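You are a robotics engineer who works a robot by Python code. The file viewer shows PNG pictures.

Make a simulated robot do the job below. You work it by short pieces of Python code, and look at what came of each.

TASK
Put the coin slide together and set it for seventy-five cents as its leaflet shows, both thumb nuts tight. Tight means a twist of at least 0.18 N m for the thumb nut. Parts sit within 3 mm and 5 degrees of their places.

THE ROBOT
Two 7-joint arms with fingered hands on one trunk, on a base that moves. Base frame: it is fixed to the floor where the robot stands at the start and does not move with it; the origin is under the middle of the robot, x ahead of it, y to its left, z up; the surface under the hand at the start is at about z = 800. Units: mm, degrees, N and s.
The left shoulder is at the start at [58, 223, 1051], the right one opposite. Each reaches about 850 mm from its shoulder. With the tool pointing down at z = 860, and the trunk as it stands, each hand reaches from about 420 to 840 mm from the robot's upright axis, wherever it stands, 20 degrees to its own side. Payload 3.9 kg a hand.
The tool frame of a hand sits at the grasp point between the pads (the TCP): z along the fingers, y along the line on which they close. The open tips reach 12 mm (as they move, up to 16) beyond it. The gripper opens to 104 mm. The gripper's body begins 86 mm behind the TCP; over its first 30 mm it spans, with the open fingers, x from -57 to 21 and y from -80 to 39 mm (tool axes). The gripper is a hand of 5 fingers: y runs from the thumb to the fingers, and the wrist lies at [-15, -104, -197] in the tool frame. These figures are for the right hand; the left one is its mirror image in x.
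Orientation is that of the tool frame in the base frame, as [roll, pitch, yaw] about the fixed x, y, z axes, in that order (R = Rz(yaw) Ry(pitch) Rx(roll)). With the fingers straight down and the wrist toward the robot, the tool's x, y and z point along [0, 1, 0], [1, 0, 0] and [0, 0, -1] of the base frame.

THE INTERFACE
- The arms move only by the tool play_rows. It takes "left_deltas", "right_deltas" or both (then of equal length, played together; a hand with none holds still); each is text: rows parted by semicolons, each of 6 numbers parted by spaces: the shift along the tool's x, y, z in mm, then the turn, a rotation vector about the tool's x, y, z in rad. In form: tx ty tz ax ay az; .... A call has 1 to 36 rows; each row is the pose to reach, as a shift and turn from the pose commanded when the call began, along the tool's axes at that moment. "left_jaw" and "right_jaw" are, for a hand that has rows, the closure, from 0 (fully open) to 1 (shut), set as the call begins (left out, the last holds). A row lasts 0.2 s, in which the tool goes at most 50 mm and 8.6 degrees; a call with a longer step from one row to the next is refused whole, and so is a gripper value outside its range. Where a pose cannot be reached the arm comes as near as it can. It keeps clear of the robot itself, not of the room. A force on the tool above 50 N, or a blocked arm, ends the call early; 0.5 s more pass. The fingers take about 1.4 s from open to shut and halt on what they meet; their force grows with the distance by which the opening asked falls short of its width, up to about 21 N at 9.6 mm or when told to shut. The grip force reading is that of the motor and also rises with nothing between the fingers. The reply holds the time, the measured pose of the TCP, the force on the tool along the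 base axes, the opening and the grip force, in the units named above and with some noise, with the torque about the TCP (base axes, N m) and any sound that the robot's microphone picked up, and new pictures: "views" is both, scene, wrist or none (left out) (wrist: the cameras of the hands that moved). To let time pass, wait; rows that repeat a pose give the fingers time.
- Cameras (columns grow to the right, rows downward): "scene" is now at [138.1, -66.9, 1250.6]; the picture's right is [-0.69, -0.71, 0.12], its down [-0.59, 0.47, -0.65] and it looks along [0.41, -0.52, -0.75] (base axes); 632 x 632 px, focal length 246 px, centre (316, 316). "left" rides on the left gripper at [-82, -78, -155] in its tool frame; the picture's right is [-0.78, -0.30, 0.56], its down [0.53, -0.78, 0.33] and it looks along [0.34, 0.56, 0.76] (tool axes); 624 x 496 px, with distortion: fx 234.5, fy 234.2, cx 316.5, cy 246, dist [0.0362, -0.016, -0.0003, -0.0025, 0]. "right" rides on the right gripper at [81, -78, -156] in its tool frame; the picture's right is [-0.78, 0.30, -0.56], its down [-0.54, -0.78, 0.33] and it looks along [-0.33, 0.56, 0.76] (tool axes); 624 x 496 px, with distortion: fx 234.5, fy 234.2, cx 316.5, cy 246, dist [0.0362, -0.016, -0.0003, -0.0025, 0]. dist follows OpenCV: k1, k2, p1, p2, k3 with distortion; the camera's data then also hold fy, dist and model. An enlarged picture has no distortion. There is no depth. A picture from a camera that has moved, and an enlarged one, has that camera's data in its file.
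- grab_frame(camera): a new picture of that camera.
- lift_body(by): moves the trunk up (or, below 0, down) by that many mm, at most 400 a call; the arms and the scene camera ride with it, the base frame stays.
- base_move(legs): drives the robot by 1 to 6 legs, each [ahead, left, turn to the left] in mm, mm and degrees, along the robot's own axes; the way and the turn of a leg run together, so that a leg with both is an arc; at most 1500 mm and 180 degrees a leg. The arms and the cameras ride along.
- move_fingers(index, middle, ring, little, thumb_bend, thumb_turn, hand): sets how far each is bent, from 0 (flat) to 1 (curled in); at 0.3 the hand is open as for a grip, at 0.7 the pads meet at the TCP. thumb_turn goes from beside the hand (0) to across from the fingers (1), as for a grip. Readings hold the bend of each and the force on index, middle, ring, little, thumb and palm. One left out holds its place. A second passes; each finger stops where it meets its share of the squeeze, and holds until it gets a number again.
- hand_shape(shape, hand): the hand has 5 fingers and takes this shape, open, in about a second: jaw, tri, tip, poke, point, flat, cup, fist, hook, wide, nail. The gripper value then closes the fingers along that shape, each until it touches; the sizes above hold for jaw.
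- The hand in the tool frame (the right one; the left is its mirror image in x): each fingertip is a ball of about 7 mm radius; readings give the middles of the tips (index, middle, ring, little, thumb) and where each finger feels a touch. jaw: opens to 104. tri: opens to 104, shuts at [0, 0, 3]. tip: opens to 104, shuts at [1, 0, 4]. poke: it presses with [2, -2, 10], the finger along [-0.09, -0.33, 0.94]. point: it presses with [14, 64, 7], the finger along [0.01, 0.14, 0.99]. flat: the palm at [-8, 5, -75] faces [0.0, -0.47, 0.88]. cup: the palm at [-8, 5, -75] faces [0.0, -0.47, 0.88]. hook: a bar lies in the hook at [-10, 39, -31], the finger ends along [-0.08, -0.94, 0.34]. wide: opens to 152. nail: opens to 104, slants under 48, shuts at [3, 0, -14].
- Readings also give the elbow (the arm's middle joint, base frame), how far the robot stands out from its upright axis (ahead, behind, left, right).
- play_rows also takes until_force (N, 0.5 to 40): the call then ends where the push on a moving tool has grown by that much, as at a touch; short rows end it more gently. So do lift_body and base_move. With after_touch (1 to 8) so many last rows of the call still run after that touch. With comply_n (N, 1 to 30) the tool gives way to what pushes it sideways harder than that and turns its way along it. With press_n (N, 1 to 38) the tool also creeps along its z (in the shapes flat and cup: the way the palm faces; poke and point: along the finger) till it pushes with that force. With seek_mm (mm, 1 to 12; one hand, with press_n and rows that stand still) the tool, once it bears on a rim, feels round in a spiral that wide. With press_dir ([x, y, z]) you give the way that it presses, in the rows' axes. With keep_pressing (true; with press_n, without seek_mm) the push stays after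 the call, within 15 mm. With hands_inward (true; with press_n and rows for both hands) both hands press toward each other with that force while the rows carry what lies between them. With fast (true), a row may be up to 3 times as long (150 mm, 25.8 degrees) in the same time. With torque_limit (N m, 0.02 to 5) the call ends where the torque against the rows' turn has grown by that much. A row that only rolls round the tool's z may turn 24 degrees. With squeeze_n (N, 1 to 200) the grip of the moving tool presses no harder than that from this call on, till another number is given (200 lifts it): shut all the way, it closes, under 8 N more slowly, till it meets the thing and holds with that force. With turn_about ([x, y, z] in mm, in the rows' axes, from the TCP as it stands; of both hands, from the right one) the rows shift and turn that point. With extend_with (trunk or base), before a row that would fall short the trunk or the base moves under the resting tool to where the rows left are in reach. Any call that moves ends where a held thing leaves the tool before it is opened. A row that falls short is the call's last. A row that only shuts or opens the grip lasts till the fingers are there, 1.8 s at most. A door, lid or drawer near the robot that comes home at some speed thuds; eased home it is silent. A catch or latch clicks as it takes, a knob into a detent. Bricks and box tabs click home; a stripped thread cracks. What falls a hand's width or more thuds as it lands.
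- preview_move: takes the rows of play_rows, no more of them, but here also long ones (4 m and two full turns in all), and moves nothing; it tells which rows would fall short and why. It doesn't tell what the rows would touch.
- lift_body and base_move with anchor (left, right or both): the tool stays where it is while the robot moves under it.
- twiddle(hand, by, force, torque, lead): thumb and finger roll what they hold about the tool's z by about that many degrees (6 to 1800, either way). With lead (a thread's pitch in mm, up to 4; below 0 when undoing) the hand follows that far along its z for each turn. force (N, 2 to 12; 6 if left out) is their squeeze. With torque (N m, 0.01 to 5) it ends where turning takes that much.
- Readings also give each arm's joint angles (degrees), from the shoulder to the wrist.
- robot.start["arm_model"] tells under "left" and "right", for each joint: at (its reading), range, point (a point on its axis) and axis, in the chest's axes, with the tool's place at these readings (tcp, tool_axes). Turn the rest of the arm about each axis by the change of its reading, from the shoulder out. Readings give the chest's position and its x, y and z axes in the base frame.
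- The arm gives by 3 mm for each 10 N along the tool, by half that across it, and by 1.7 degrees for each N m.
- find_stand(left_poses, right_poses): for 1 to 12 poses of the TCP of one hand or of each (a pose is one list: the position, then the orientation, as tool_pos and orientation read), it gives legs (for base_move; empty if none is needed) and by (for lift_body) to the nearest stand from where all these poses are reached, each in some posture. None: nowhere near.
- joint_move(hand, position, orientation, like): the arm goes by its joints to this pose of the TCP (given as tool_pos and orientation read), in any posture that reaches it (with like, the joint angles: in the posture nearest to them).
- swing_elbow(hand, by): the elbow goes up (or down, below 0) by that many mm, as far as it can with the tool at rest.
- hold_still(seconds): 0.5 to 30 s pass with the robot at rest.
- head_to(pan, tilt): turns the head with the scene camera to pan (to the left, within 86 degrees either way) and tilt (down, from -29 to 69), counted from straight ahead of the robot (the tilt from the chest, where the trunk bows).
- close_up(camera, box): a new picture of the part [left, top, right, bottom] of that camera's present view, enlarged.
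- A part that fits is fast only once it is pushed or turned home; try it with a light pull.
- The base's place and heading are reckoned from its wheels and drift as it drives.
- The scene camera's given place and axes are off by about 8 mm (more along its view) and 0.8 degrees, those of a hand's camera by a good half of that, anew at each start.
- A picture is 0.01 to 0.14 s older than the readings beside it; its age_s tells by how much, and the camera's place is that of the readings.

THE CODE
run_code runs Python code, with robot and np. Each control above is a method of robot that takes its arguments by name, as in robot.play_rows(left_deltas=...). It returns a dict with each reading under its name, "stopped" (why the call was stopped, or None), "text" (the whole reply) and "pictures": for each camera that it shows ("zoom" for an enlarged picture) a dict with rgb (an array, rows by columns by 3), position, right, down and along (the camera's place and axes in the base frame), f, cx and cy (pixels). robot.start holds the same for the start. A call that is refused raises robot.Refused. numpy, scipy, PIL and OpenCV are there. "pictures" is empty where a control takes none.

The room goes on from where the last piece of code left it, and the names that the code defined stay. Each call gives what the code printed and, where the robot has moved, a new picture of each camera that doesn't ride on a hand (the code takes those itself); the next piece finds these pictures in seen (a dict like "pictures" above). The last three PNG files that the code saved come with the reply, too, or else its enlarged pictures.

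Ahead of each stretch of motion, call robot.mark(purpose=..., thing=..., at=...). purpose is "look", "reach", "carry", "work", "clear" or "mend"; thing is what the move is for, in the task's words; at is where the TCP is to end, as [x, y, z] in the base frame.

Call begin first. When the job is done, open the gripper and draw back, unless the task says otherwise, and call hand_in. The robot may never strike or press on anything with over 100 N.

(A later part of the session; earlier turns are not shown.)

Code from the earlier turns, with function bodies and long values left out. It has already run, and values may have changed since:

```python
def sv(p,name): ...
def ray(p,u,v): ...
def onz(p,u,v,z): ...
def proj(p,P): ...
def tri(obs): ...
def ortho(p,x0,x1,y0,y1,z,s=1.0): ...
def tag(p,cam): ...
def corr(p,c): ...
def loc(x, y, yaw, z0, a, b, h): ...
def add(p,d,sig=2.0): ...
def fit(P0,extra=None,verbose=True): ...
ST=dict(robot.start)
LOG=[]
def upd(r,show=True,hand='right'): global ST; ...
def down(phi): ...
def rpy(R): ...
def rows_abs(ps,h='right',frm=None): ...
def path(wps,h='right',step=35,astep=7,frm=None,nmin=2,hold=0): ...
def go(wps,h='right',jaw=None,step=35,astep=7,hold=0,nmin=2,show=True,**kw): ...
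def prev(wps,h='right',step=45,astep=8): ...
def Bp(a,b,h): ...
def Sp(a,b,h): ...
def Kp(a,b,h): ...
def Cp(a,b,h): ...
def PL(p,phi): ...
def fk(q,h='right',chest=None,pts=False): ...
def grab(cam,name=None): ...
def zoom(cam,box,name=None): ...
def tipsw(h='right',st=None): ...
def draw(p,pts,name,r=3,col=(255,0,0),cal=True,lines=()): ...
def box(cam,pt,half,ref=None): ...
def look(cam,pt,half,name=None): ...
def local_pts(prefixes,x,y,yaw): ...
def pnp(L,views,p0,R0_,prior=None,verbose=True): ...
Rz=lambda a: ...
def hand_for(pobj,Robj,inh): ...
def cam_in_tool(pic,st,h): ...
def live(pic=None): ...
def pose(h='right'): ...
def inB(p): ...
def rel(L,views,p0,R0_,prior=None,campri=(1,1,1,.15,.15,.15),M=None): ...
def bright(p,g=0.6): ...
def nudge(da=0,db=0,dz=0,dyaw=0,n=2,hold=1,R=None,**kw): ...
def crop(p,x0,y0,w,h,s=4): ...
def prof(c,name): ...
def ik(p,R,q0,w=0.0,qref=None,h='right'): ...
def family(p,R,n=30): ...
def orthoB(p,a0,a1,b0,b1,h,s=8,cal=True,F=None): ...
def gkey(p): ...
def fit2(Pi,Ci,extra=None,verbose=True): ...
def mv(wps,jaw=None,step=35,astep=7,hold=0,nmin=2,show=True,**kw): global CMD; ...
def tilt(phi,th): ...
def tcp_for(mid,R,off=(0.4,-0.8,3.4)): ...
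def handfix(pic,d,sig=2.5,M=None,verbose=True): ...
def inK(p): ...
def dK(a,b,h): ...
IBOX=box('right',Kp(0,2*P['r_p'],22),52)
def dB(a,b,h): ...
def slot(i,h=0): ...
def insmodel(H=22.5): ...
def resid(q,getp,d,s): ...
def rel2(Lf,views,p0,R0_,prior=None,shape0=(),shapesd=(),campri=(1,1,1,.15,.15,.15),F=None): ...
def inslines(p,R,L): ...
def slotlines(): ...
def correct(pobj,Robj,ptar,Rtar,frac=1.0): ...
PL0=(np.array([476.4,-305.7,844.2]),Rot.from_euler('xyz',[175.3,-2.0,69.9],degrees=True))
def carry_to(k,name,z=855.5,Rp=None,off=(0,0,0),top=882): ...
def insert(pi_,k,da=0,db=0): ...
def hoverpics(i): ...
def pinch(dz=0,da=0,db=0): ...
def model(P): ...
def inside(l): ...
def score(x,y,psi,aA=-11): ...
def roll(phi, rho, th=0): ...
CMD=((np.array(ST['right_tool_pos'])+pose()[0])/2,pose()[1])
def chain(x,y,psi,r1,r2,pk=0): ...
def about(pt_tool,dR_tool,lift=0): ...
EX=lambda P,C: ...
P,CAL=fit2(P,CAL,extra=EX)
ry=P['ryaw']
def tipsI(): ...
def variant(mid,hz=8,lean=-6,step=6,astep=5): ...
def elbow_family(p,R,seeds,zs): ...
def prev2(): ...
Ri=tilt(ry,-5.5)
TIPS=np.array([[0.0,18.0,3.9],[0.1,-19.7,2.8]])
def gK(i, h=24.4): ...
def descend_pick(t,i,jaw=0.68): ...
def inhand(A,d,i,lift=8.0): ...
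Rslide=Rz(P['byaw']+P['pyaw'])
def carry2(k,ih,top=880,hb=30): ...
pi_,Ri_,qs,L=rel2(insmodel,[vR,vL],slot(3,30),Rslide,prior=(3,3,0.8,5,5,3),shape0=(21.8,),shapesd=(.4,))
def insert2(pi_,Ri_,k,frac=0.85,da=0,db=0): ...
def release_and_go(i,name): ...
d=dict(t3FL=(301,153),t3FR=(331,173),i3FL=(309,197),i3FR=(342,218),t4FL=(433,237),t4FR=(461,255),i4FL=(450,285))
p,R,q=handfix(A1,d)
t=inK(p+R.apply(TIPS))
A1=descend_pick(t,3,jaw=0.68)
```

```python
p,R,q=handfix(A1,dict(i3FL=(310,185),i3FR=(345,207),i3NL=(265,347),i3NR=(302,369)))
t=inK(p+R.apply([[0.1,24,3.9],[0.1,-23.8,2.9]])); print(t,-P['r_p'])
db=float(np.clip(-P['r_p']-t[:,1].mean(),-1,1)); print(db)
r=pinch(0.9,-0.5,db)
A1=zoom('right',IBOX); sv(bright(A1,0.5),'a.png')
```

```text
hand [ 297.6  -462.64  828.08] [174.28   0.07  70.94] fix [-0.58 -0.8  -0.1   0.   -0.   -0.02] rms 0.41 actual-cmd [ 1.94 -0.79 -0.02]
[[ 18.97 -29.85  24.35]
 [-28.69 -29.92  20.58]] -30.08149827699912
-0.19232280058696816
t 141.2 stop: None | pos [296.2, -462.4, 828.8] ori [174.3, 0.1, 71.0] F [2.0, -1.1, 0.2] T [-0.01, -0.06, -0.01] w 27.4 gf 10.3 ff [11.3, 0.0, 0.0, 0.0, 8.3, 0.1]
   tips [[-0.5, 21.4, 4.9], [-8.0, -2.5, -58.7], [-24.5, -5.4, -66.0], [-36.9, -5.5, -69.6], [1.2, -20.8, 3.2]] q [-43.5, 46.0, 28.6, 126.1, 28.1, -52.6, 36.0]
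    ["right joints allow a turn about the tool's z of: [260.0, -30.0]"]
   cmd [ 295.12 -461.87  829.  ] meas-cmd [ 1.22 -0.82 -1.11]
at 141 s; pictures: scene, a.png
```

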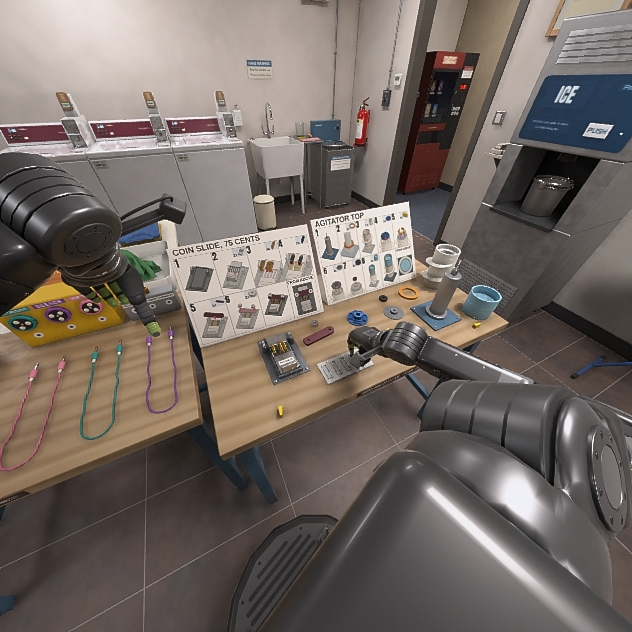

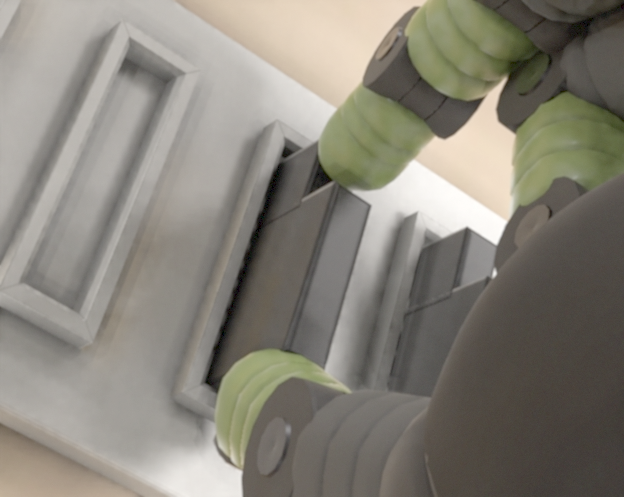

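```python
robot.mark(purpose='carry',thing='first black blank',at=[float(v) for v in PL0[0]+dB(0,-10.8,0)])
r=mv([(CMD[0]+dK(0,0,1.8),Ri)],jaw=1.0,squeeze_n=10,hold=3,step=0.7)
A1=zoom('right',IBOX); sv(bright(A1,0.5),'a.png')
```

```text
t 142.8 stop: None | pos [296.3, -461.5, 829.3] ori [174.3, 0.1, 71.0] F [1.7, -0.5, -1.4] T [-0.01, -0.06, 0.03] w 27.3 gf 9.7 ff [11.1, 0.0, 0.0, 0.0, 8.5, 0.0]
   tips [[0.1, 21.8, 4.1], [-8.0, -2.5, -58.7], [-24.5, -5.4, -66.0], [-36.9, -5.5, -69.6], [1.2, -20.8, 3.2]] q [-43.5, 46.1, 28.7, 126.3, 28.2, -52.8, 36.0]
    ["right joints allow a turn about the tool's z of: [260.0, -30.0]"]
   cmd [ 295.12 -461.87  830.8 ] meas-cmd [ 1.59 -0.76 -1.35]
at 143 s; pictures: scene, a.png
```

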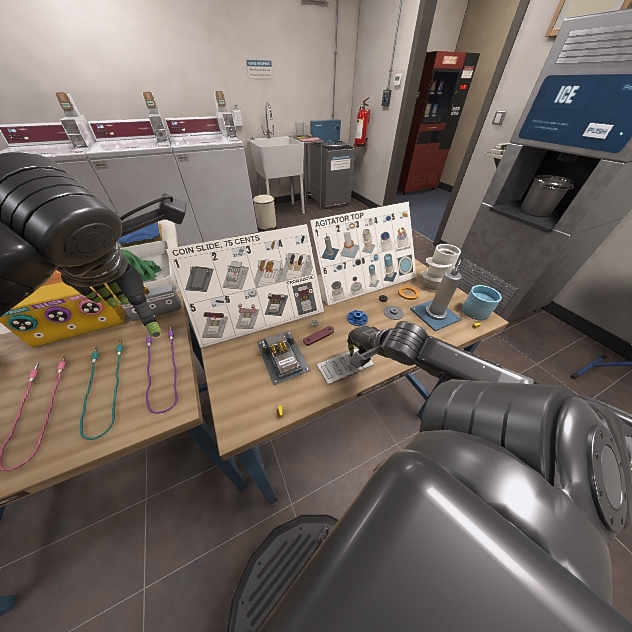

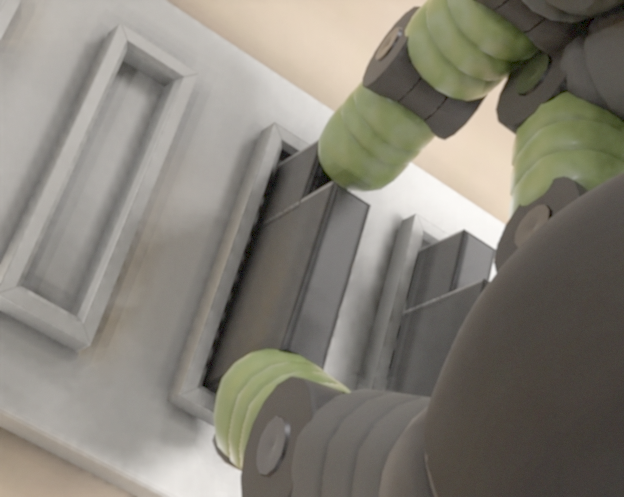

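```python
r=mv([(CMD[0]+dK(0.8,0,2),Ri),(CMD[0]+dK(0.8,0,8.5),Ri)],step=2.5,hold=2)
A1=zoom('right',IBOX); sv(bright(A1,0.5),'a.png')
```

```text
t 144.3 stop: None | pos [295.6, -461.9, 838.5] ori [174.4, 0.1, 71.1] F [-0.1, 0.1, 0.1] T [0.01, 0.02, 0.02] w 24.2 gf 10.0 ff [8.9, 0.1, 0.0, 0.0, 8.2, 0.0]
   tips [[1.0, 18.3, 2.6], [-8.0, -2.5, -58.7], [-25.0, -4.6, -66.9], [-36.9, -5.5, -69.6], [0.6, -19.7, 2.2]] q [-44.0, 46.7, 30.4, 127.3, 29.6, -54.1, 36.0]
    ["right joints allow a turn about the tool's z of: [260.0, -30.0]"]
   cmd [ 295.87 -462.13  839.3 ] meas-cmd [ 0.24 -0.57 -0.41]
at 144 s; pictures: scene, a.png
```

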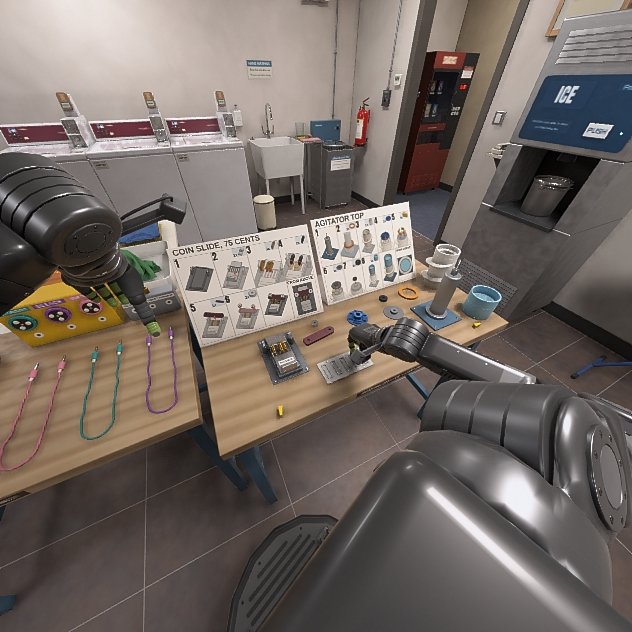

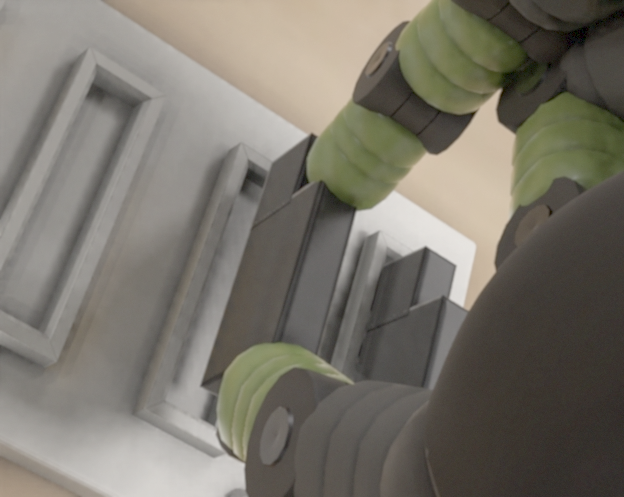

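```python
dB1={'bNL':(201,385),'bFL':(272,163),'tFL':(311,133),'iFL':(320,180),('iFL','iNL'):[(277,340)],('iFR','iNR'):[(356,210),(319,355)]}
ih=inhand(A1,dB1,3,lift=9.5)
print('first grip, same method:')
_=inhand(A1,{'bNL':(205,383),'tFL':(316,133),'bFL':(274,163),'iFL':(329,184),'iFR':(362,205),('iFL','iNL'):[(284,338)],('iFR','iNR'):[(326,353)]},3,lift=9.5)
print('failed grip:')
_=inhand(A1,{'bNL':(192,384),'tFL':(316,134),'iFL':(324,188),('iFL','iNL'):[(274,347)],('iFR','iNR'):[(355,217),(313,357)]},3,lift=9.5)
A2=zoom('right',[255,235,375,330]); sv(bright(A2,0.5),'a.png')
A3=look('scene',pose()[0],20); sv(bright(A3,0.6),'b.png')
```

```text
in rack [  0.36 -30.8   13.5 ] [-3.76 -0.06  1.14] in hand [ 0.37  3.91 24.05] tips in insert [[ 12.03  -1.93  21.36]
 [-25.59  -1.    18.79]] rms 0.5483662895703366
first grip, same method:
in rack [  0.73 -31.25  13.26] [-1.71 -0.79  1.24] in hand [-0.08  4.25 24.33] tips in insert [[ 11.95  -0.74  21.52]
 [-25.7    0.16  19.4 ]] rms 0.7214003075000424
failed grip:
in rack [  0.32 -29.97  13.48] [-0.77 -3.52  0.68] in hand [ 1.2   3.87 24.06] tips in insert [[ 13.34  -1.54  20.67]
 [-24.37  -1.07  20.34]] rms 0.5831791573718024
at 144 s; pictures: a.png, b.png
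```

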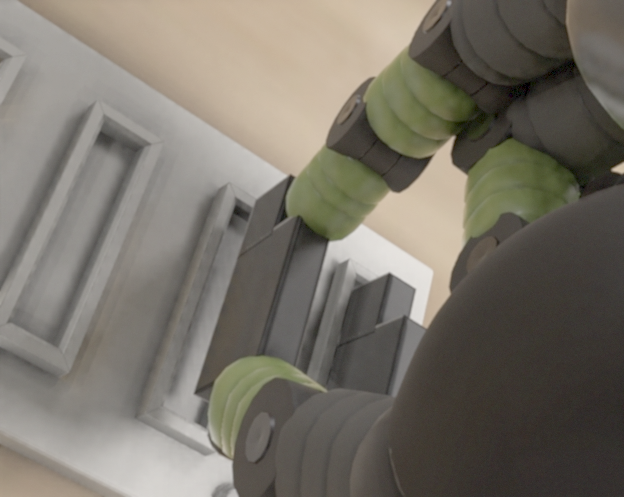

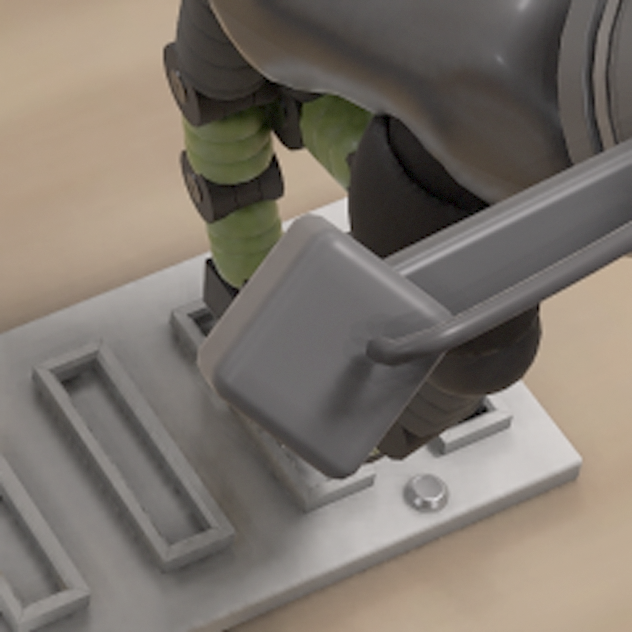

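```python
robot.mark(purpose='mend',thing='first black blank',at=[float(v) for v in CMD[0]+[0,0,-10]])
r=mv([(CMD[0]+dK(-0.2,0.4,-2),Ri),(CMD[0]+dK(-0.2,0.4,-13),Ri)],step=1.5,until_force=2.0)
A1=zoom('right',IBOX); sv(bright(A1,0.5),'a.png')
```

```text
t 146.7 stop: stopped in row 9 (right hand): the force on the tool changed by as much as was asked; the commanded pose now lies on the row's line, as far along as the tool got | pos [296.2, -461.0, 829.9] ori [174.3, 0.0, 71.0] F [0.4, 0.0, 1.5] T [-0.02, 0.03, -0.01] w 24.2 gf 9.9 ff [9.9, 0.0, 0.0, 0.0, 8.6, 0.0]
   tips [[1.0, 18.3, 2.6], [-8.0, -2.5, -58.7], [-25.0, -4.6, -66.9], [-36.9, -5.5, -69.6], [0.6, -19.7, 2.2]] q [-43.3, 46.1, 28.8, 126.3, 28.4, -53.0, 35.9]
    ["right joints allow a turn about the tool's z of: [260.0, -30.0]", "stopped in row 9 (right hand): the force on the tool changed by as much as was asked; the commanded pose now lies on the row's line, as far along as the tool got"]
   cmd [ 295.82 -461.68  829.54] meas-cmd [ 1.25 -0.86  0.  ]
at 147 s; pictures: scene, a.png
```

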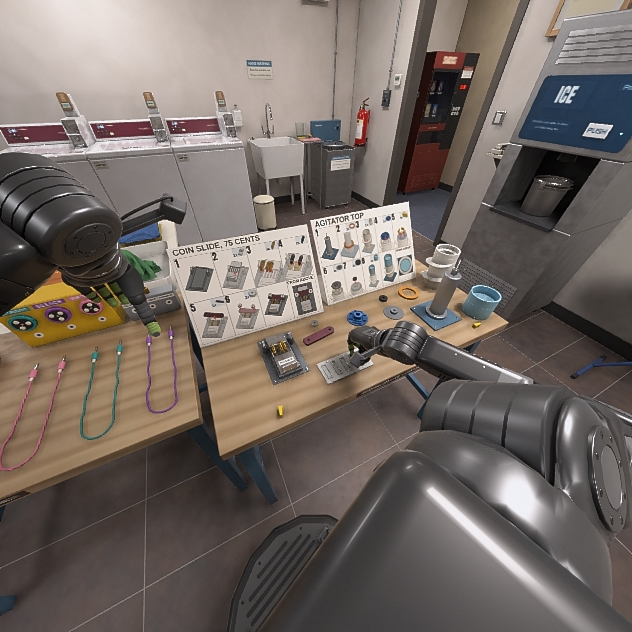

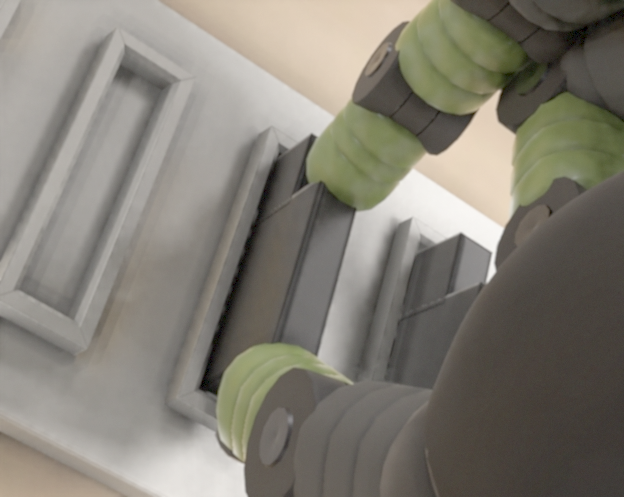

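```python
r=mv([(CMD[0]+dK(0,0,0.2),Ri)],jaw=0.70,show=False)
r=mv([(CMD[0]+dK(0,0.8,-1.0),Ri)],hold=1)
A1=look('right',Kp(0,-P['r_p'],24),55); sv(bright(A1,0.5),'a.png')
```

```text
cmd [ 295.82 -461.68  829.74] meas-cmd [ 1.33 -0.86 -0.43]
t 149.5 stop: None | pos [297.6, -460.3, 829.5] ori [174.4, 0.2, 71.0] F [-1.2, -0.6, -0.1] T [0.01, -0.04, -0.01] w 32.1 gf 0.1 ff [0.0, 0.0, 0.0, 0.0, 0.0, 0.0]
   tips [[-0.5, 22.6, 4.2], [-7.9, -4.2, -46.7], [-24.7, -7.1, -56.0], [-35.6, -7.7, -61.8], [0.0, -23.7, 3.1]] q [-43.1, 45.9, 28.4, 126.3, 28.0, -53.1, 36.0]
    ["right joints allow a turn about the tool's z of: [260.0, -30.0]"]
   cmd [ 296.08 -460.93  828.74] meas-cmd [ 1.04 -0.32  0.38]
at 149 s; pictures: scene, a.png
```

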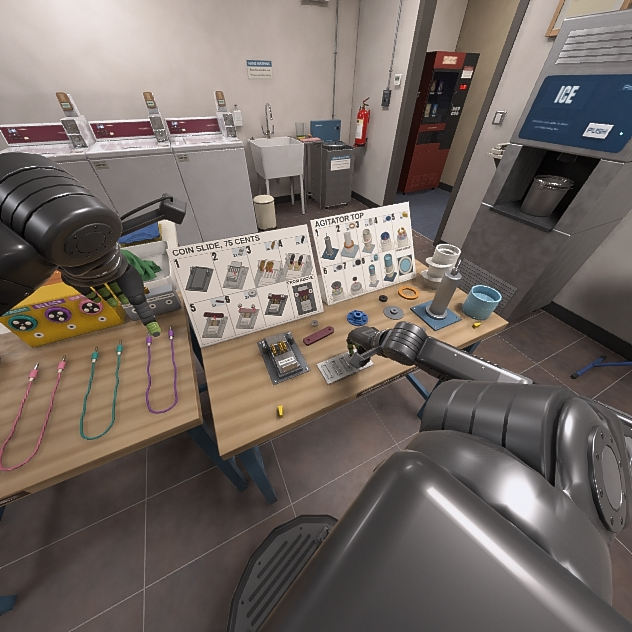

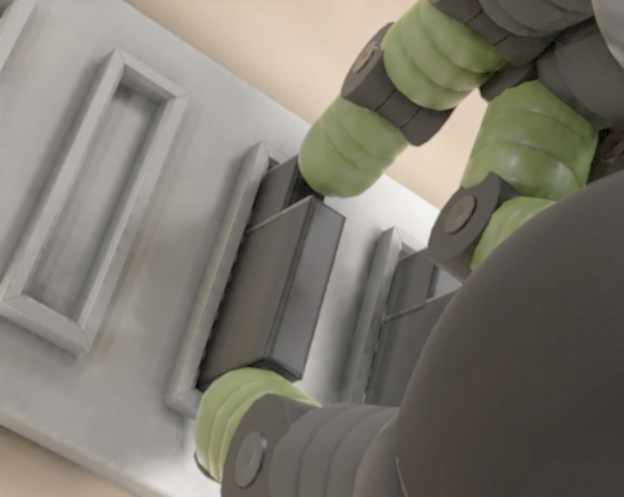

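```python
p,R,q=handfix(A1,dict(i3FL=(312,195),i3FR=(346,218),i3NL=(265,357),i3NR=(302,379)))
t=inK(p+R.apply([[0.1,23,3.9],[0.1,-23.7,2.9]])); print(t,-P['r_p'])
db=float(np.clip(-P['r_p']+0.9-t[:,1].mean(),-1.5,1.5)); print(db)
r=mv([(CMD[0]+dK(0,db,0),Ri)],hold=0,show=False)
r=pinch(0,0,0)
A1=zoom('right',IBOX); sv(bright(A1,0.5),'a.png')
```

```text
hand [ 297.76 -463.08  828.74] [174.39   0.15  71.  ] fix [ 1.12 -0.88  0.02  0.    0.   -0.01] rms 0.45 actual-cmd [ 1.68 -2.15  0.01]
[[ 18.27 -30.2   24.87]
 [-28.3  -30.32  21.3 ]] -30.08149827699912
1.0759226864141382
   cmd [ 296.43 -459.91  828.74] meas-cmd [ 0.59 -1.05  0.38]
t 152.0 stop: None | pos [296.9, -460.3, 829.7] ori [174.3, 0.0, 71.2] F [0.2, 0.4, 3.0] T [0.0, -0.05, 0.01] w 20.4 gf 10.0 ff [10.8, 0.1, 0.1, 0.0, 8.7, 0.0]
   tips [[0.3, 15.7, 3.1], [-7.8, -3.6, -57.6], [-26.2, -5.1, -64.9], [-36.7, -5.7, -69.3], [0.6, -15.8, 2.2]] q [-43.1, 45.8, 28.4, 126.5, 28.0, -53.1, 36.0]
    ["right joints allow a turn about the tool's z of: [260.0, -30.0]"]
   cmd [ 296.43 -459.91  828.74] meas-cmd [ 0.74 -0.89  0.56]
at 152 s; pictures: scene, a.png
```

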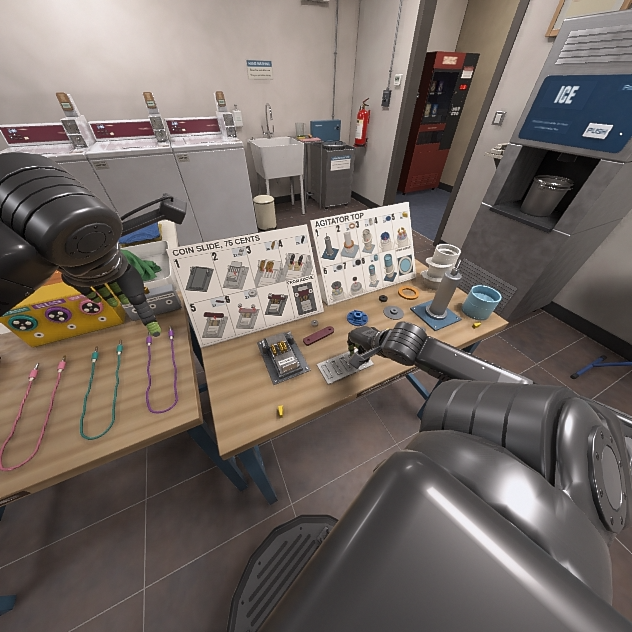

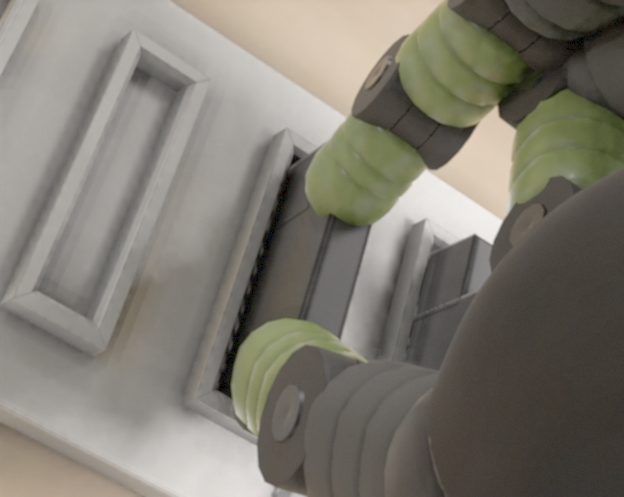

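```python
r=mv([(CMD[0]+[0,0,0.3],Ri)],jaw=1.0,squeeze_n=4.5,hold=3)
A1=zoom('right',IBOX); sv(bright(A1,0.5),'a.png')
```

```text
t 153.5 stop: None | pos [297.2, -460.4, 829.9] ori [174.3, 0.1, 71.1] F [-1.0, 0.7, 2.6] T [0.01, -0.03, -0.01] w 18.4 gf 4.5 ff [6.0, 0.1, 0.1, 0.0, 4.1, 0.0]
   tips [[0.4, 15.7, 4.1], [-8.4, -2.8, -56.8], [-24.9, -4.8, -63.4], [-37.0, -5.7, -68.8], [0.3, -17.1, 2.9]] q [-43.0, 45.9, 28.4, 126.4, 28.0, -53.2, 36.1]
    ["right joints allow a turn about the tool's z of: [260.0, -30.0]"]
   cmd [ 296.43 -459.91  829.04] meas-cmd [ 1.05 -0.96  0.46]
at 153 s; pictures: scene, a.png
```

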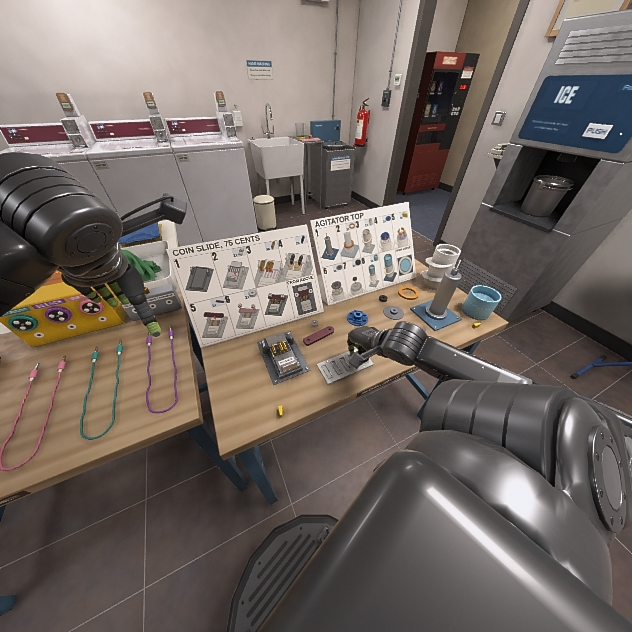

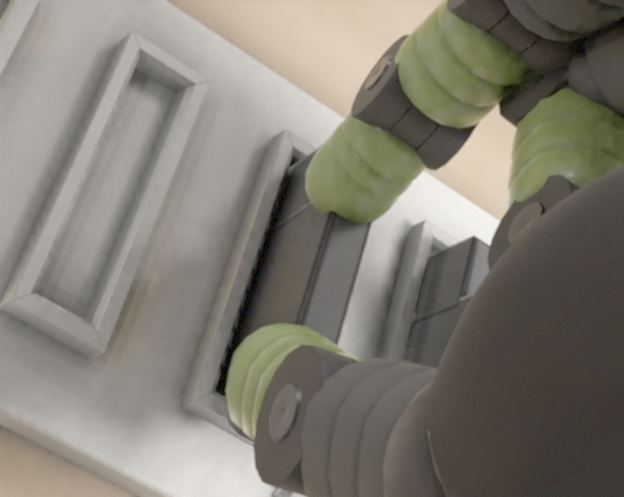

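```python
c1=crop(A1,180,100,220,360,2); b=bright(c1,0.42)
L=insmodel(21.8); 
p,R,q=handfix(A1,dict(k3FL=(287,131),k3NL=(186,406),k2FL=(134,34),k2FR=(209,80),k2NL=(4,305),k2NR=(97,354),k4FL=(424,221)))
qq=dict(q); qq.update(rgb=b['rgb'],f=c1['f'],cx=c1['cx'],cy=c1['cy'])
sv(b,'a.png')
draw(qq,p+R.apply(np.array(ST['right_fingertips'])[[0,4]]),'b.png',cal=False,r=4,lines=inslines(Kp(0.25,-P['r_p'],4.5),Rz(ry),L))
print(inK(p+R.apply(np.array(ST['right_fingertips'])[[0,4]])))
print(ST['text'])
A3=look('scene',pose()[0],20); sv(bright(A3,0.6),'c.png')
```

```text
hand [ 298.84 -462.07  828.65] [174.36   0.13  71.06] fix [ 1.07 -0.71 -0.45  0.03  0.1   0.06] rms 0.97 actual-cmd [ 2.4  -2.16 -0.39]
[[ 11.71 -28.59  23.87]
 [-21.05 -28.81  21.84]]
time_s: 153.5
left_tool_pos: [495.5, -81.8, 1119.5]
left_orientation: [180.0, -0.1, 90.0]
left_wrist_force: [-0.6, 0.4, -0.1]
left_mean force: [-0.11, -0.11, -0.11]
left_ft_torque: [0.05, -0.02, 0.02]
left_gripper_width: 103.7
left_gripper_force: 0.0
left_shape: jaw
left_bend: [0.3, 0.3, 0.3, 0.3, 0.3, 0.97]
left_finger forces: [0.0, 0.0, 0.0, 0.0, 0.1, 0.0]
left_fingertips: [[-6.4, 58.2, 3.6], [10.7, 59.3, 3.9], [28.8, 60.1, 0.4], [42.8, 57.4, -19.3], [-0.1, -58.5, 1.8]]
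left_joint angles: [93.6, 2.5, -71.4, 86.3, 53.5, -101.6, 74.2]
left_elbow: [346.2, 217.0, 1222.8]
right_tool_pos: [297.2, -460.4, 829.9]
right_orientation: [174.3, 0.1, 71.1]
right_wrist_force: [-1.0, 0.7, 2.6]
right_mean force: [-0.42, 0.39, 3.51]
right_ft_torque: [0.01, -0.03, -0.01]
right_gripper_width: 18.4
right_gripper_force: 4.5
right_shape: tip
right_bend: [0.63, 1.0, 1.0, 1.0, 0.63, 1.0]
right_finger forces: [6.0, 0.1, 0.1, 0.0, 4.1, 0.0]
right_fingertips: [[0.4, 15.7, 4.1], [-8.4, -2.8, -56.8], [-24.9, -4.8, -63.4], [-37.0, -5.7, -68.8], [0.3, -17.1, 2.9]]
right_touch: [[0.8, 14.4, 7.5], -, -, -, [-0.5, -13.9, 2.8]]
right_joint angles: [-43.0, 45.9, 28.4, 126.4, 28.0, -53.2, 36.1]
right_elbow: [-127.4, -462.5, 1030.6]
right joints allow a turn about the tool's z of: [260.0, -30.0]
trunk travel left (down, up): [-315.0, 76.0]
robot x, y, heading: [-0.2, -1.8, -0.1]
stands out: [572.0, 359.0, 283.0, 539.0]
chest position: [-23.5, -3.2, 1201.4]
chest axes: [[0.9998, 0.0, -0.0223], [0.0, 1.0, 0.0017], [0.0223, -0.0017, 0.9998]]
head pan, tilt: [-44.7, 42.1]
at 153 s; pictures: a.png, b.png, c.png
```

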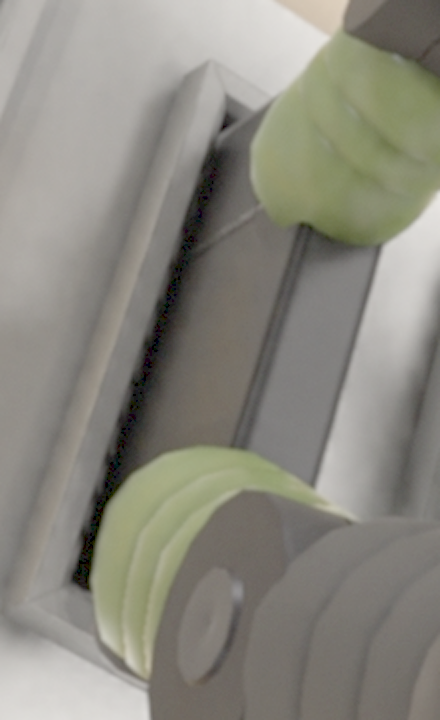

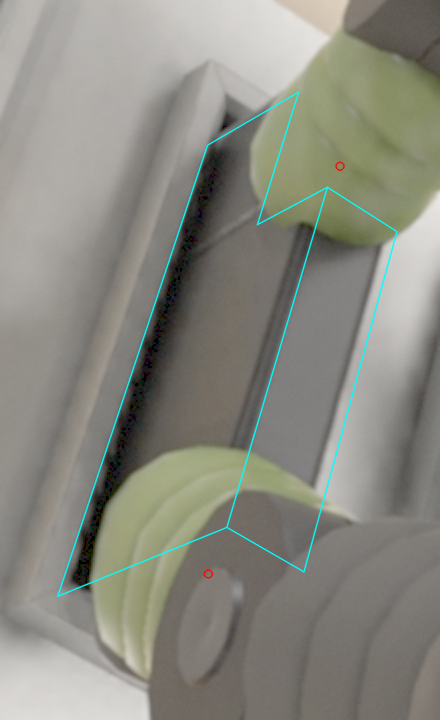

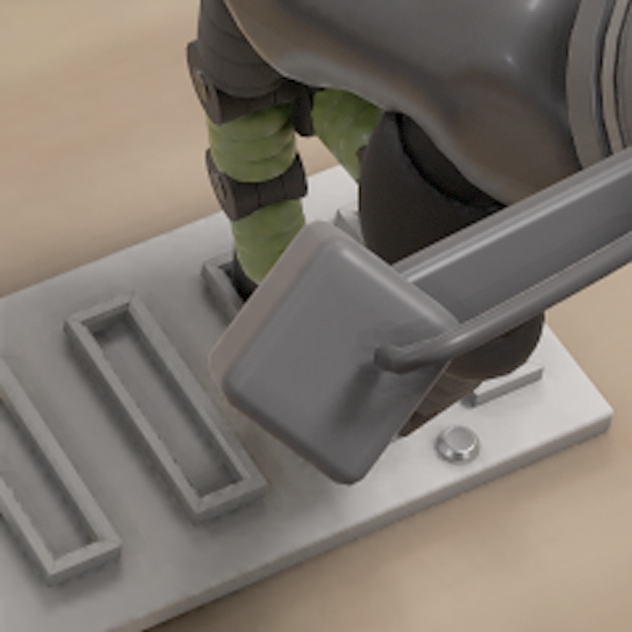

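```python
for l in LOG:
    if l.get('right_gripper_force',0)>3 and l.get('right_shape')=='tip':
        tl=[x for x in l['text'].split('\n') if x.startswith('right_touch')]
        print(l['time_s'],l['right_gripper_width'],l['right_gripper_force'],l['right_fingertips'][0],l['right_fingertips'][4],tl,l['right_finger forces'][0],l['right_finger forces'][4])
```

```text
34.3 44.9 5.9 [0.1, 28.2, 4.7] [0.1, -30.3, 2.4] [] 0.1 0.0
42.5 24.6 10.3 [0.9, 18.0, 3.9] [0.2, -20.2, 2.7] ['right_touch: [[1.6, 16.2, 5.5], -, -, -, [-0.8, -14.8, 2.7]]'] 12.5 8.3
45.5 24.4 9.9 [0.9, 18.0, 3.9] [0.2, -20.2, 2.7] ['right_touch: [[1.6, 14.4, 4.4], -, -, -, [0.0, -14.5, 2.5]]'] 8.4 8.1
46.7 24.4 10.6 [1.6, 18.5, 4.4] [-0.2, -19.2, 2.7] ['right_touch: [[0.7, 14.4, 4.4], -, -, -, [-0.5, -14.0, 3.6]]'] 8.9 8.7
49.6 23.9 10.7 [1.5, 18.7, 3.9] [0.4, -19.3, 3.4] ['right_touch: [[1.0, 14.6, 4.9], -, -, -, [1.1, -14.5, 3.6]]'] 10.6 8.3
56.9 29.1 6.0 [-0.2, 18.8, 3.0] [-0.1, -20.9, 1.9] ['right_touch: [[1.6, 17.9, 7.6], -, -, -, [-0.3, -15.1, 2.6]]'] 5.3 3.1
57.8 25.5 10.2 [-0.9, 17.8, 3.6] [0.2, -19.8, 2.6] ['right_touch: [[-0.1, 13.7, 4.0], -, -, -, [0.3, -14.5, 2.4]]'] 9.0 10.0
60.6 25.3 10.1 [-0.9, 17.8, 3.6] [0.2, -19.8, 2.6] ['right_touch: [[-0.3, 13.1, 3.7], -, -, -, [-0.1, -14.8, 2.7]]'] 9.4 9.0
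63.4 25.7 10.1 [-0.9, 17.8, 3.6] [-1.0, -19.3, 3.1] ['right_touch: [[1.4, 14.8, 5.2], -, -, -, [-0.2, -14.5, 2.6]]'] 11.9 8.8
71.1 23.1 10.1 [-0.2, 17.5, 3.9] [-0.2, -19.6, 3.9] ['right_touch: [[-1.0, 12.8, 3.7], -, -, -, [0.6, -15.2, 3.1]]'] 9.3 9.5
72.5 12.6 9.9 [2.2, 3.9, 1.1] [1.0, -6.8, 0.2] [] 0.0 0.0
80.3 18.0 10.4 [-0.8, 13.4, 4.6] [0.9, -16.8, 2.8] ['right_touch: [[0.7, 10.9, 6.1], -, -, -, [1.9, -12.1, 3.0]]'] 11.5 9.1
83.6 17.9 9.9 [0.1, 15.3, 3.9] [0.9, -16.8, 2.8] ['right_touch: [[-0.2, 9.6, 4.4], -, -, -, [0.9, -10.9, 3.8]]'] 8.7 8.6
86.0 17.9 10.0 [-0.6, 14.6, 4.0] [0.9, -16.8, 2.8] ['right_touch: [[-1.0, 10.4, 4.8], -, -, -, [1.3, -11.8, 2.6]]'] 8.9 8.8
98.6 35.9 10.2 [0.0, 23.8, 4.1] [-0.4, -26.2, 2.5] ['right_touch: [[-0.1, 20.5, 4.2], -, -, -, [-0.3, -20.3, 3.3]]'] 8.9 8.9
101.4 35.9 9.6 [0.0, 23.8, 4.1] [-0.4, -26.2, 2.5] ['right_touch: [[0.6, 20.1, 3.7], -, -, -, [-0.3, -19.8, 3.3]]'] 9.0 8.8
107.9 35.9 10.0 [0.0, 23.8, 4.1] [-0.4, -26.2, 2.5] ['right_touch: [[0.2, 19.4, 4.1], -, -, -, [0.4, -19.7, 2.5]]'] 8.8 8.8
110.9 35.9 9.8 [0.0, 23.8, 4.1] [0.2, -25.0, 2.8] ['right_touch: [[-0.8, 20.1, 3.9], -, -, -, [-0.6, -20.1, 3.2]]'] 9.7 9.5
120.8 32.6 4.8 [-0.9, 22.3, 3.8] [-0.2, -20.6, 2.1] ['right_touch: [[1.2, 24.4, 10.2], -, -, -, [0.2, -15.0, 3.4]]'] 4.6 3.2
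122.2 25.4 9.7 [0.4, 19.4, 4.8] [0.3, -19.3, 2.7] ['right_touch: [[0.8, 17.1, 5.7], -, -, -, [-0.5, -13.9, 3.5]]'] 11.2 8.0
123.9 24.9 10.1 [0.4, 19.4, 4.8] [-0.4, -18.8, 3.1] ['right_touch: [[0.7, 15.2, 3.9], -, -, -, [1.1, -13.5, 2.8]]'] 8.6 8.1
127.9 25.6 9.9 [-0.1, 19.6, 4.0] [1.1, -19.4, 1.8] ['right_touch: [[0.9, 15.4, 4.3], -, -, -, [0.0, -13.2, 3.5]]'] 9.3 8.9
131.2 24.9 9.8 [-0.1, 19.6, 4.0] [0.0, -18.4, 2.9] ['right_touch: [[-0.2, 15.3, 4.0], -, -, -, [-0.5, -14.4, 3.0]]'] 10.1 8.8
141.2 27.4 10.3 [-0.5, 21.4, 4.9] [1.2, -20.8, 3.2] ['right_touch: [[-3.2, 23.5, 11.9], -, -, -, [1.0, -15.6, 2.6]]'] 11.3 8.3
142.8 27.3 9.7 [0.1, 21.8, 4.1] [1.2, -20.8, 3.2] ['right_touch: [[-3.4, 23.8, 12.6], -, -, -, [0.6, -16.1, 3.3]]'] 11.1 8.5
144.3 24.2 10.0 [1.0, 18.3, 2.6] [0.6, -19.7, 2.2] ['right_touch: [[1.1, 13.9, 3.7], -, -, -, [1.3, -14.2, 3.0]]'] 8.9 8.2
146.7 24.2 9.9 [1.0, 18.3, 2.6] [0.6, -19.7, 2.2] ['right_touch: [[0.9, 14.4, 5.4], -, -, -, [0.8, -14.7, 3.2]]'] 9.9 8.6
152.0 20.4 10.0 [0.3, 15.7, 3.1] [0.6, -15.8, 2.2] ['right_touch: [[1.2, 14.1, 5.1], -, -, -, [-0.6, -14.6, 2.2]]'] 10.8 8.7
153.5 18.4 4.5 [0.4, 15.7, 4.1] [0.3, -17.1, 2.9] ['right_touch: [[0.8, 14.4, 7.5], -, -, -, [-0.5, -13.9, 2.8]]'] 6.0 4.1
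at 153 s; pictures: none, as the robot has not moved
```

```python
def touch(): return [x for x in ST['text'].split('\n') if x.startswith(('right_touch','right_mean'))]
r=mv([(CMD[0]+[0,0,0.0],Ri)],jaw=0.69,show=False)
A1=look('right',Kp(0,-P['r_p'],24),55); sv(bright(A1,0.5),'b.png'); print(ST['right_gripper_width'],touch())
r=mv([(CMD[0]+dK(0,-0.3,0),Ri)],jaw=1.0,squeeze_n=6.5,hold=8); print(touch())
A1=zoom('right',IBOX); sv(bright(A1,0.5),'a.png')
```

```text
cmd [ 296.43 -459.91  829.04] meas-cmd [ 1.47  1.   -0.25]
32.5 ['right_mean force: [-0.2, 0.11, 1.77]']
t 157.7 stop: None | pos [298.1, -458.0, 829.0] ori [174.4, 0.1, 71.1] F [-0.5, -0.7, -0.9] T [-0.01, -0.03, 0.02] w 26.8 gf 6.5 ff [5.4, 0.0, 0.0, 0.0, 5.0, 0.0]
   tips [[-0.4, 18.2, 4.0], [-8.9, -1.9, -59.4], [-24.9, -4.9, -65.9], [-36.7, -5.2, -70.1], [0.5, -19.7, 2.2]] q [-42.8, 46.0, 28.3, 126.4, 28.0, -53.3, 36.1]
    ["right joints allow a turn about the tool's z of: [260.0, -30.0]"]
   cmd [ 296.33 -460.2   829.04] meas-cmd [ 1.54  1.23 -0.14]
['right_mean force: [-0.1, 0.14, 0.43]', 'right_touch: [[0.0, 14.6, 4.2], -, -, -, [0.3, -13.4, 3.2]]']
at 158 s; pictures: scene, b.png, a.png
```

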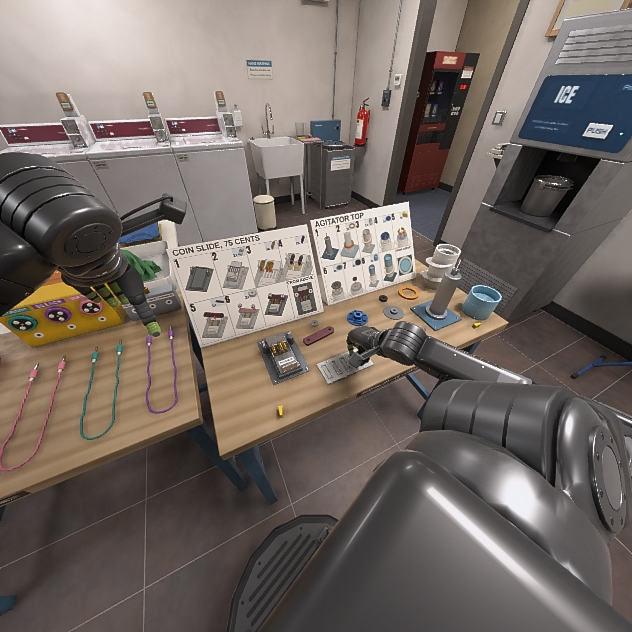

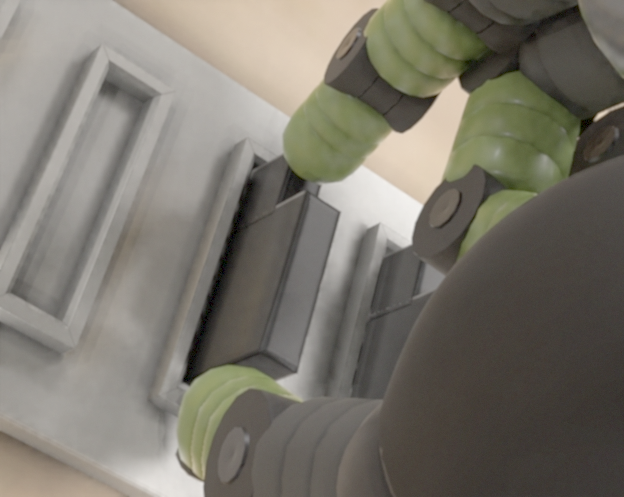

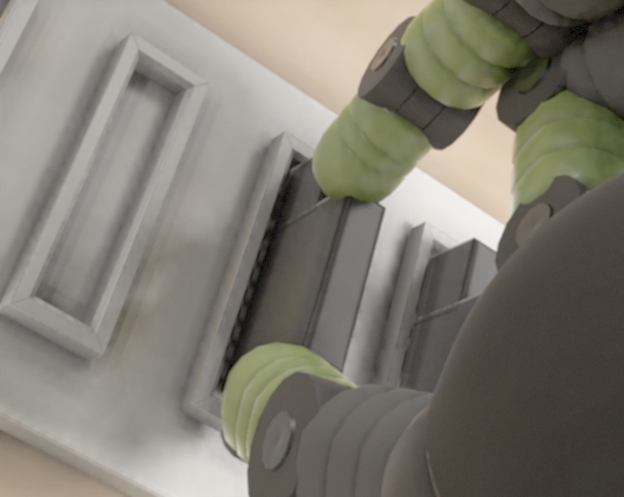

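```python
robot.mark(purpose='carry',thing='first black blank',at=[float(v) for v in PL0[0]+dB(0,-10.8,0)])
r=mv([(CMD[0]+[0,0,9],Ri)],step=2.5,hold=3); print(touch())
A1=zoom('right',IBOX); sv(bright(A1,0.5),'a.png')
```

```text
t 159.6 stop: None | pos [296.7, -459.5, 837.2] ori [174.4, 0.1, 71.1] F [-0.5, -0.1, 0.1] T [-0.02, -0.01, -0.03] w 26.8 gf 6.2 ff [5.3, 0.0, 0.0, 0.1, 5.0, 0.1]
   tips [[-0.4, 18.2, 4.0], [-8.9, -1.9, -59.4], [-24.9, -4.9, -65.9], [-36.7, -5.2, -70.1], [0.5, -19.7, 2.2]] q [-43.5, 46.4, 29.8, 127.5, 29.1, -54.4, 36.1]
    ["right joints allow a turn about the tool's z of: [260.0, -30.0]"]
   cmd [ 296.33 -460.2   838.04] meas-cmd [ 1.07  0.25 -0.32]
['right_mean force: [-0.17, -0.3, 0.21]', 'right_touch: [[-0.3, 14.3, 4.3], -, -, -, [0.2, -14.2, 2.7]]']
at 160 s; pictures: scene, a.png
```

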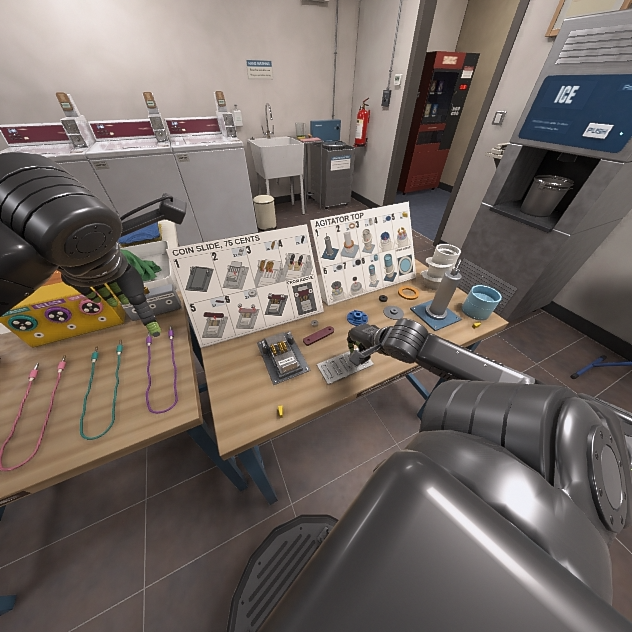

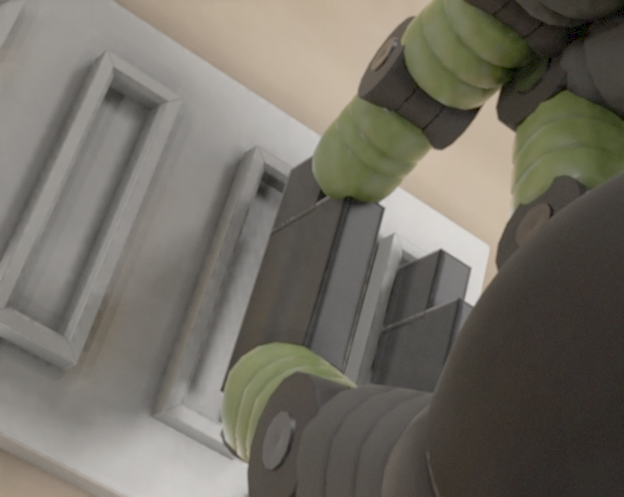

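```python
ih=inhand(A1,{'bFL':(292,170),'iFR':(384,207),('bFL','bNL'):[(224,385)],('iFL','iNL'):[(344,200),(304,346)],('iFR','iNR'):[(343,372)]},3,lift=8.5)
def carry2(k,ih,top=884,hb=30,over=43):
    hov,Rp=hand_for(slot(k,hb),Rslide,ih); c,Rc=CMD; print('hover',hov,rpy(Rp))
    up=hand_for(slot(k,over+4),Rslide,ih)[0]; up2=hand_for(slot(k,over+9)+dB(-14,-16,0),Rslide,ih)[0]
    wps=[(c+[0,0,16],Rc),((c+hov)/2*[1,1,0]+[0,0,top],Rp),(up2,Rp),(up,Rp)]
    if hb<over: wps.append((hov,Rp))
    r=mv(wps,step=14,hold=2); print(touch())
    A=zoom('right',IBOX); sv(bright(A,0.55),'a.png'); B=look('left',slot(k,35),40); sv(bright(B,0.55),'b.png')
    m=model(P)
    for X in (A,B):
        q=corr(X,CAL[X['cam']]); print({k:np.round(proj(q,v)[0]).astype(int).tolist() for k,v in m.items() if k[:2] in('dF','dN') or k[:3] in ('pss','stu')})
    return A,B
A1,A4=carry2(1,ih,hb=31)
```

```text
in rack [  1.4  -30.87  12.87] [-1.98  0.79  0.36] in hand [-3.15  4.61 23.7 ] tips in insert [[ 11.08   2.43  21.27]
 [-26.5    2.74  18.12]] rms 0.29208170690918334
hover [ 474.04 -314.13  856.36] [173.53  -1.84  70.38]
t 164.9 stop: None | pos [473.9, -311.8, 857.8] ori [173.6, -1.8, 70.7] F [-0.3, -0.3, -0.8] T [-0.01, 0.01, 0.02] w 26.8 gf 5.9 ff [5.4, 0.1, 0.0, 0.0, 5.0, 0.0]
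   tips [[-0.4, 18.2, 4.0], [-8.9, -1.9, -59.4], [-24.9, -4.9, -65.9], [-36.7, -5.2, -70.1], [0.5, -19.7, 2.2]] q [14.6, 40.6, -19.0, 115.2, 13.2, -79.1, 49.6]
    ["right joints allow a turn about the tool's z of: [110.0, -220.0]"]
   cmd [ 474.04 -314.13  856.36] meas-cmd [0.1  0.93 1.26]
['right_mean force: [-0.03, -0.2, 0.01]', 'right_touch: [[-0.2, 13.8, 3.7], -, -, -, [0.1, -14.2, 3.3]]']
{'studL': [236, -6], 'studR': [653, 258], 'pssNL': [111, 373], 'pssNR': [414, 530], 'pssFL': [199, 137], 'pssFR': [462, 294], 'dF0': [206, 141], 'dN0': [119, 376], 'dF1': [259, 173], 'dN1': [180, 408], 'dF2': [310, 203], 'dN2': [240, 439], 'dF3': [360, 233], 'dN3': [297, 469], 'dF4': [409, 262], 'dN4': [353, 498], 'dF5': [457, 290], 'dN5': [407, 527]}
{'studL': [28, 124], 'studR': [746, -19], 'pssNL': [206, 399], 'pssNR': [684, 336], 'pssFL': [101, 177], 'pssFR': [542, 97], 'dF0': [110, 175], 'dN0': [216, 398], 'dF1': [189, 161], 'dN1': [301, 386], 'dF2': [270, 146], 'dN2': [389, 375], 'dF3': [354, 131], 'dN3': [480, 363], 'dF4': [441, 115], 'dN4': [574, 350], 'dF5': [531, 99], 'dN5': [672, 337]}
at 165 s; pictures: scene, a.png, b.png
```

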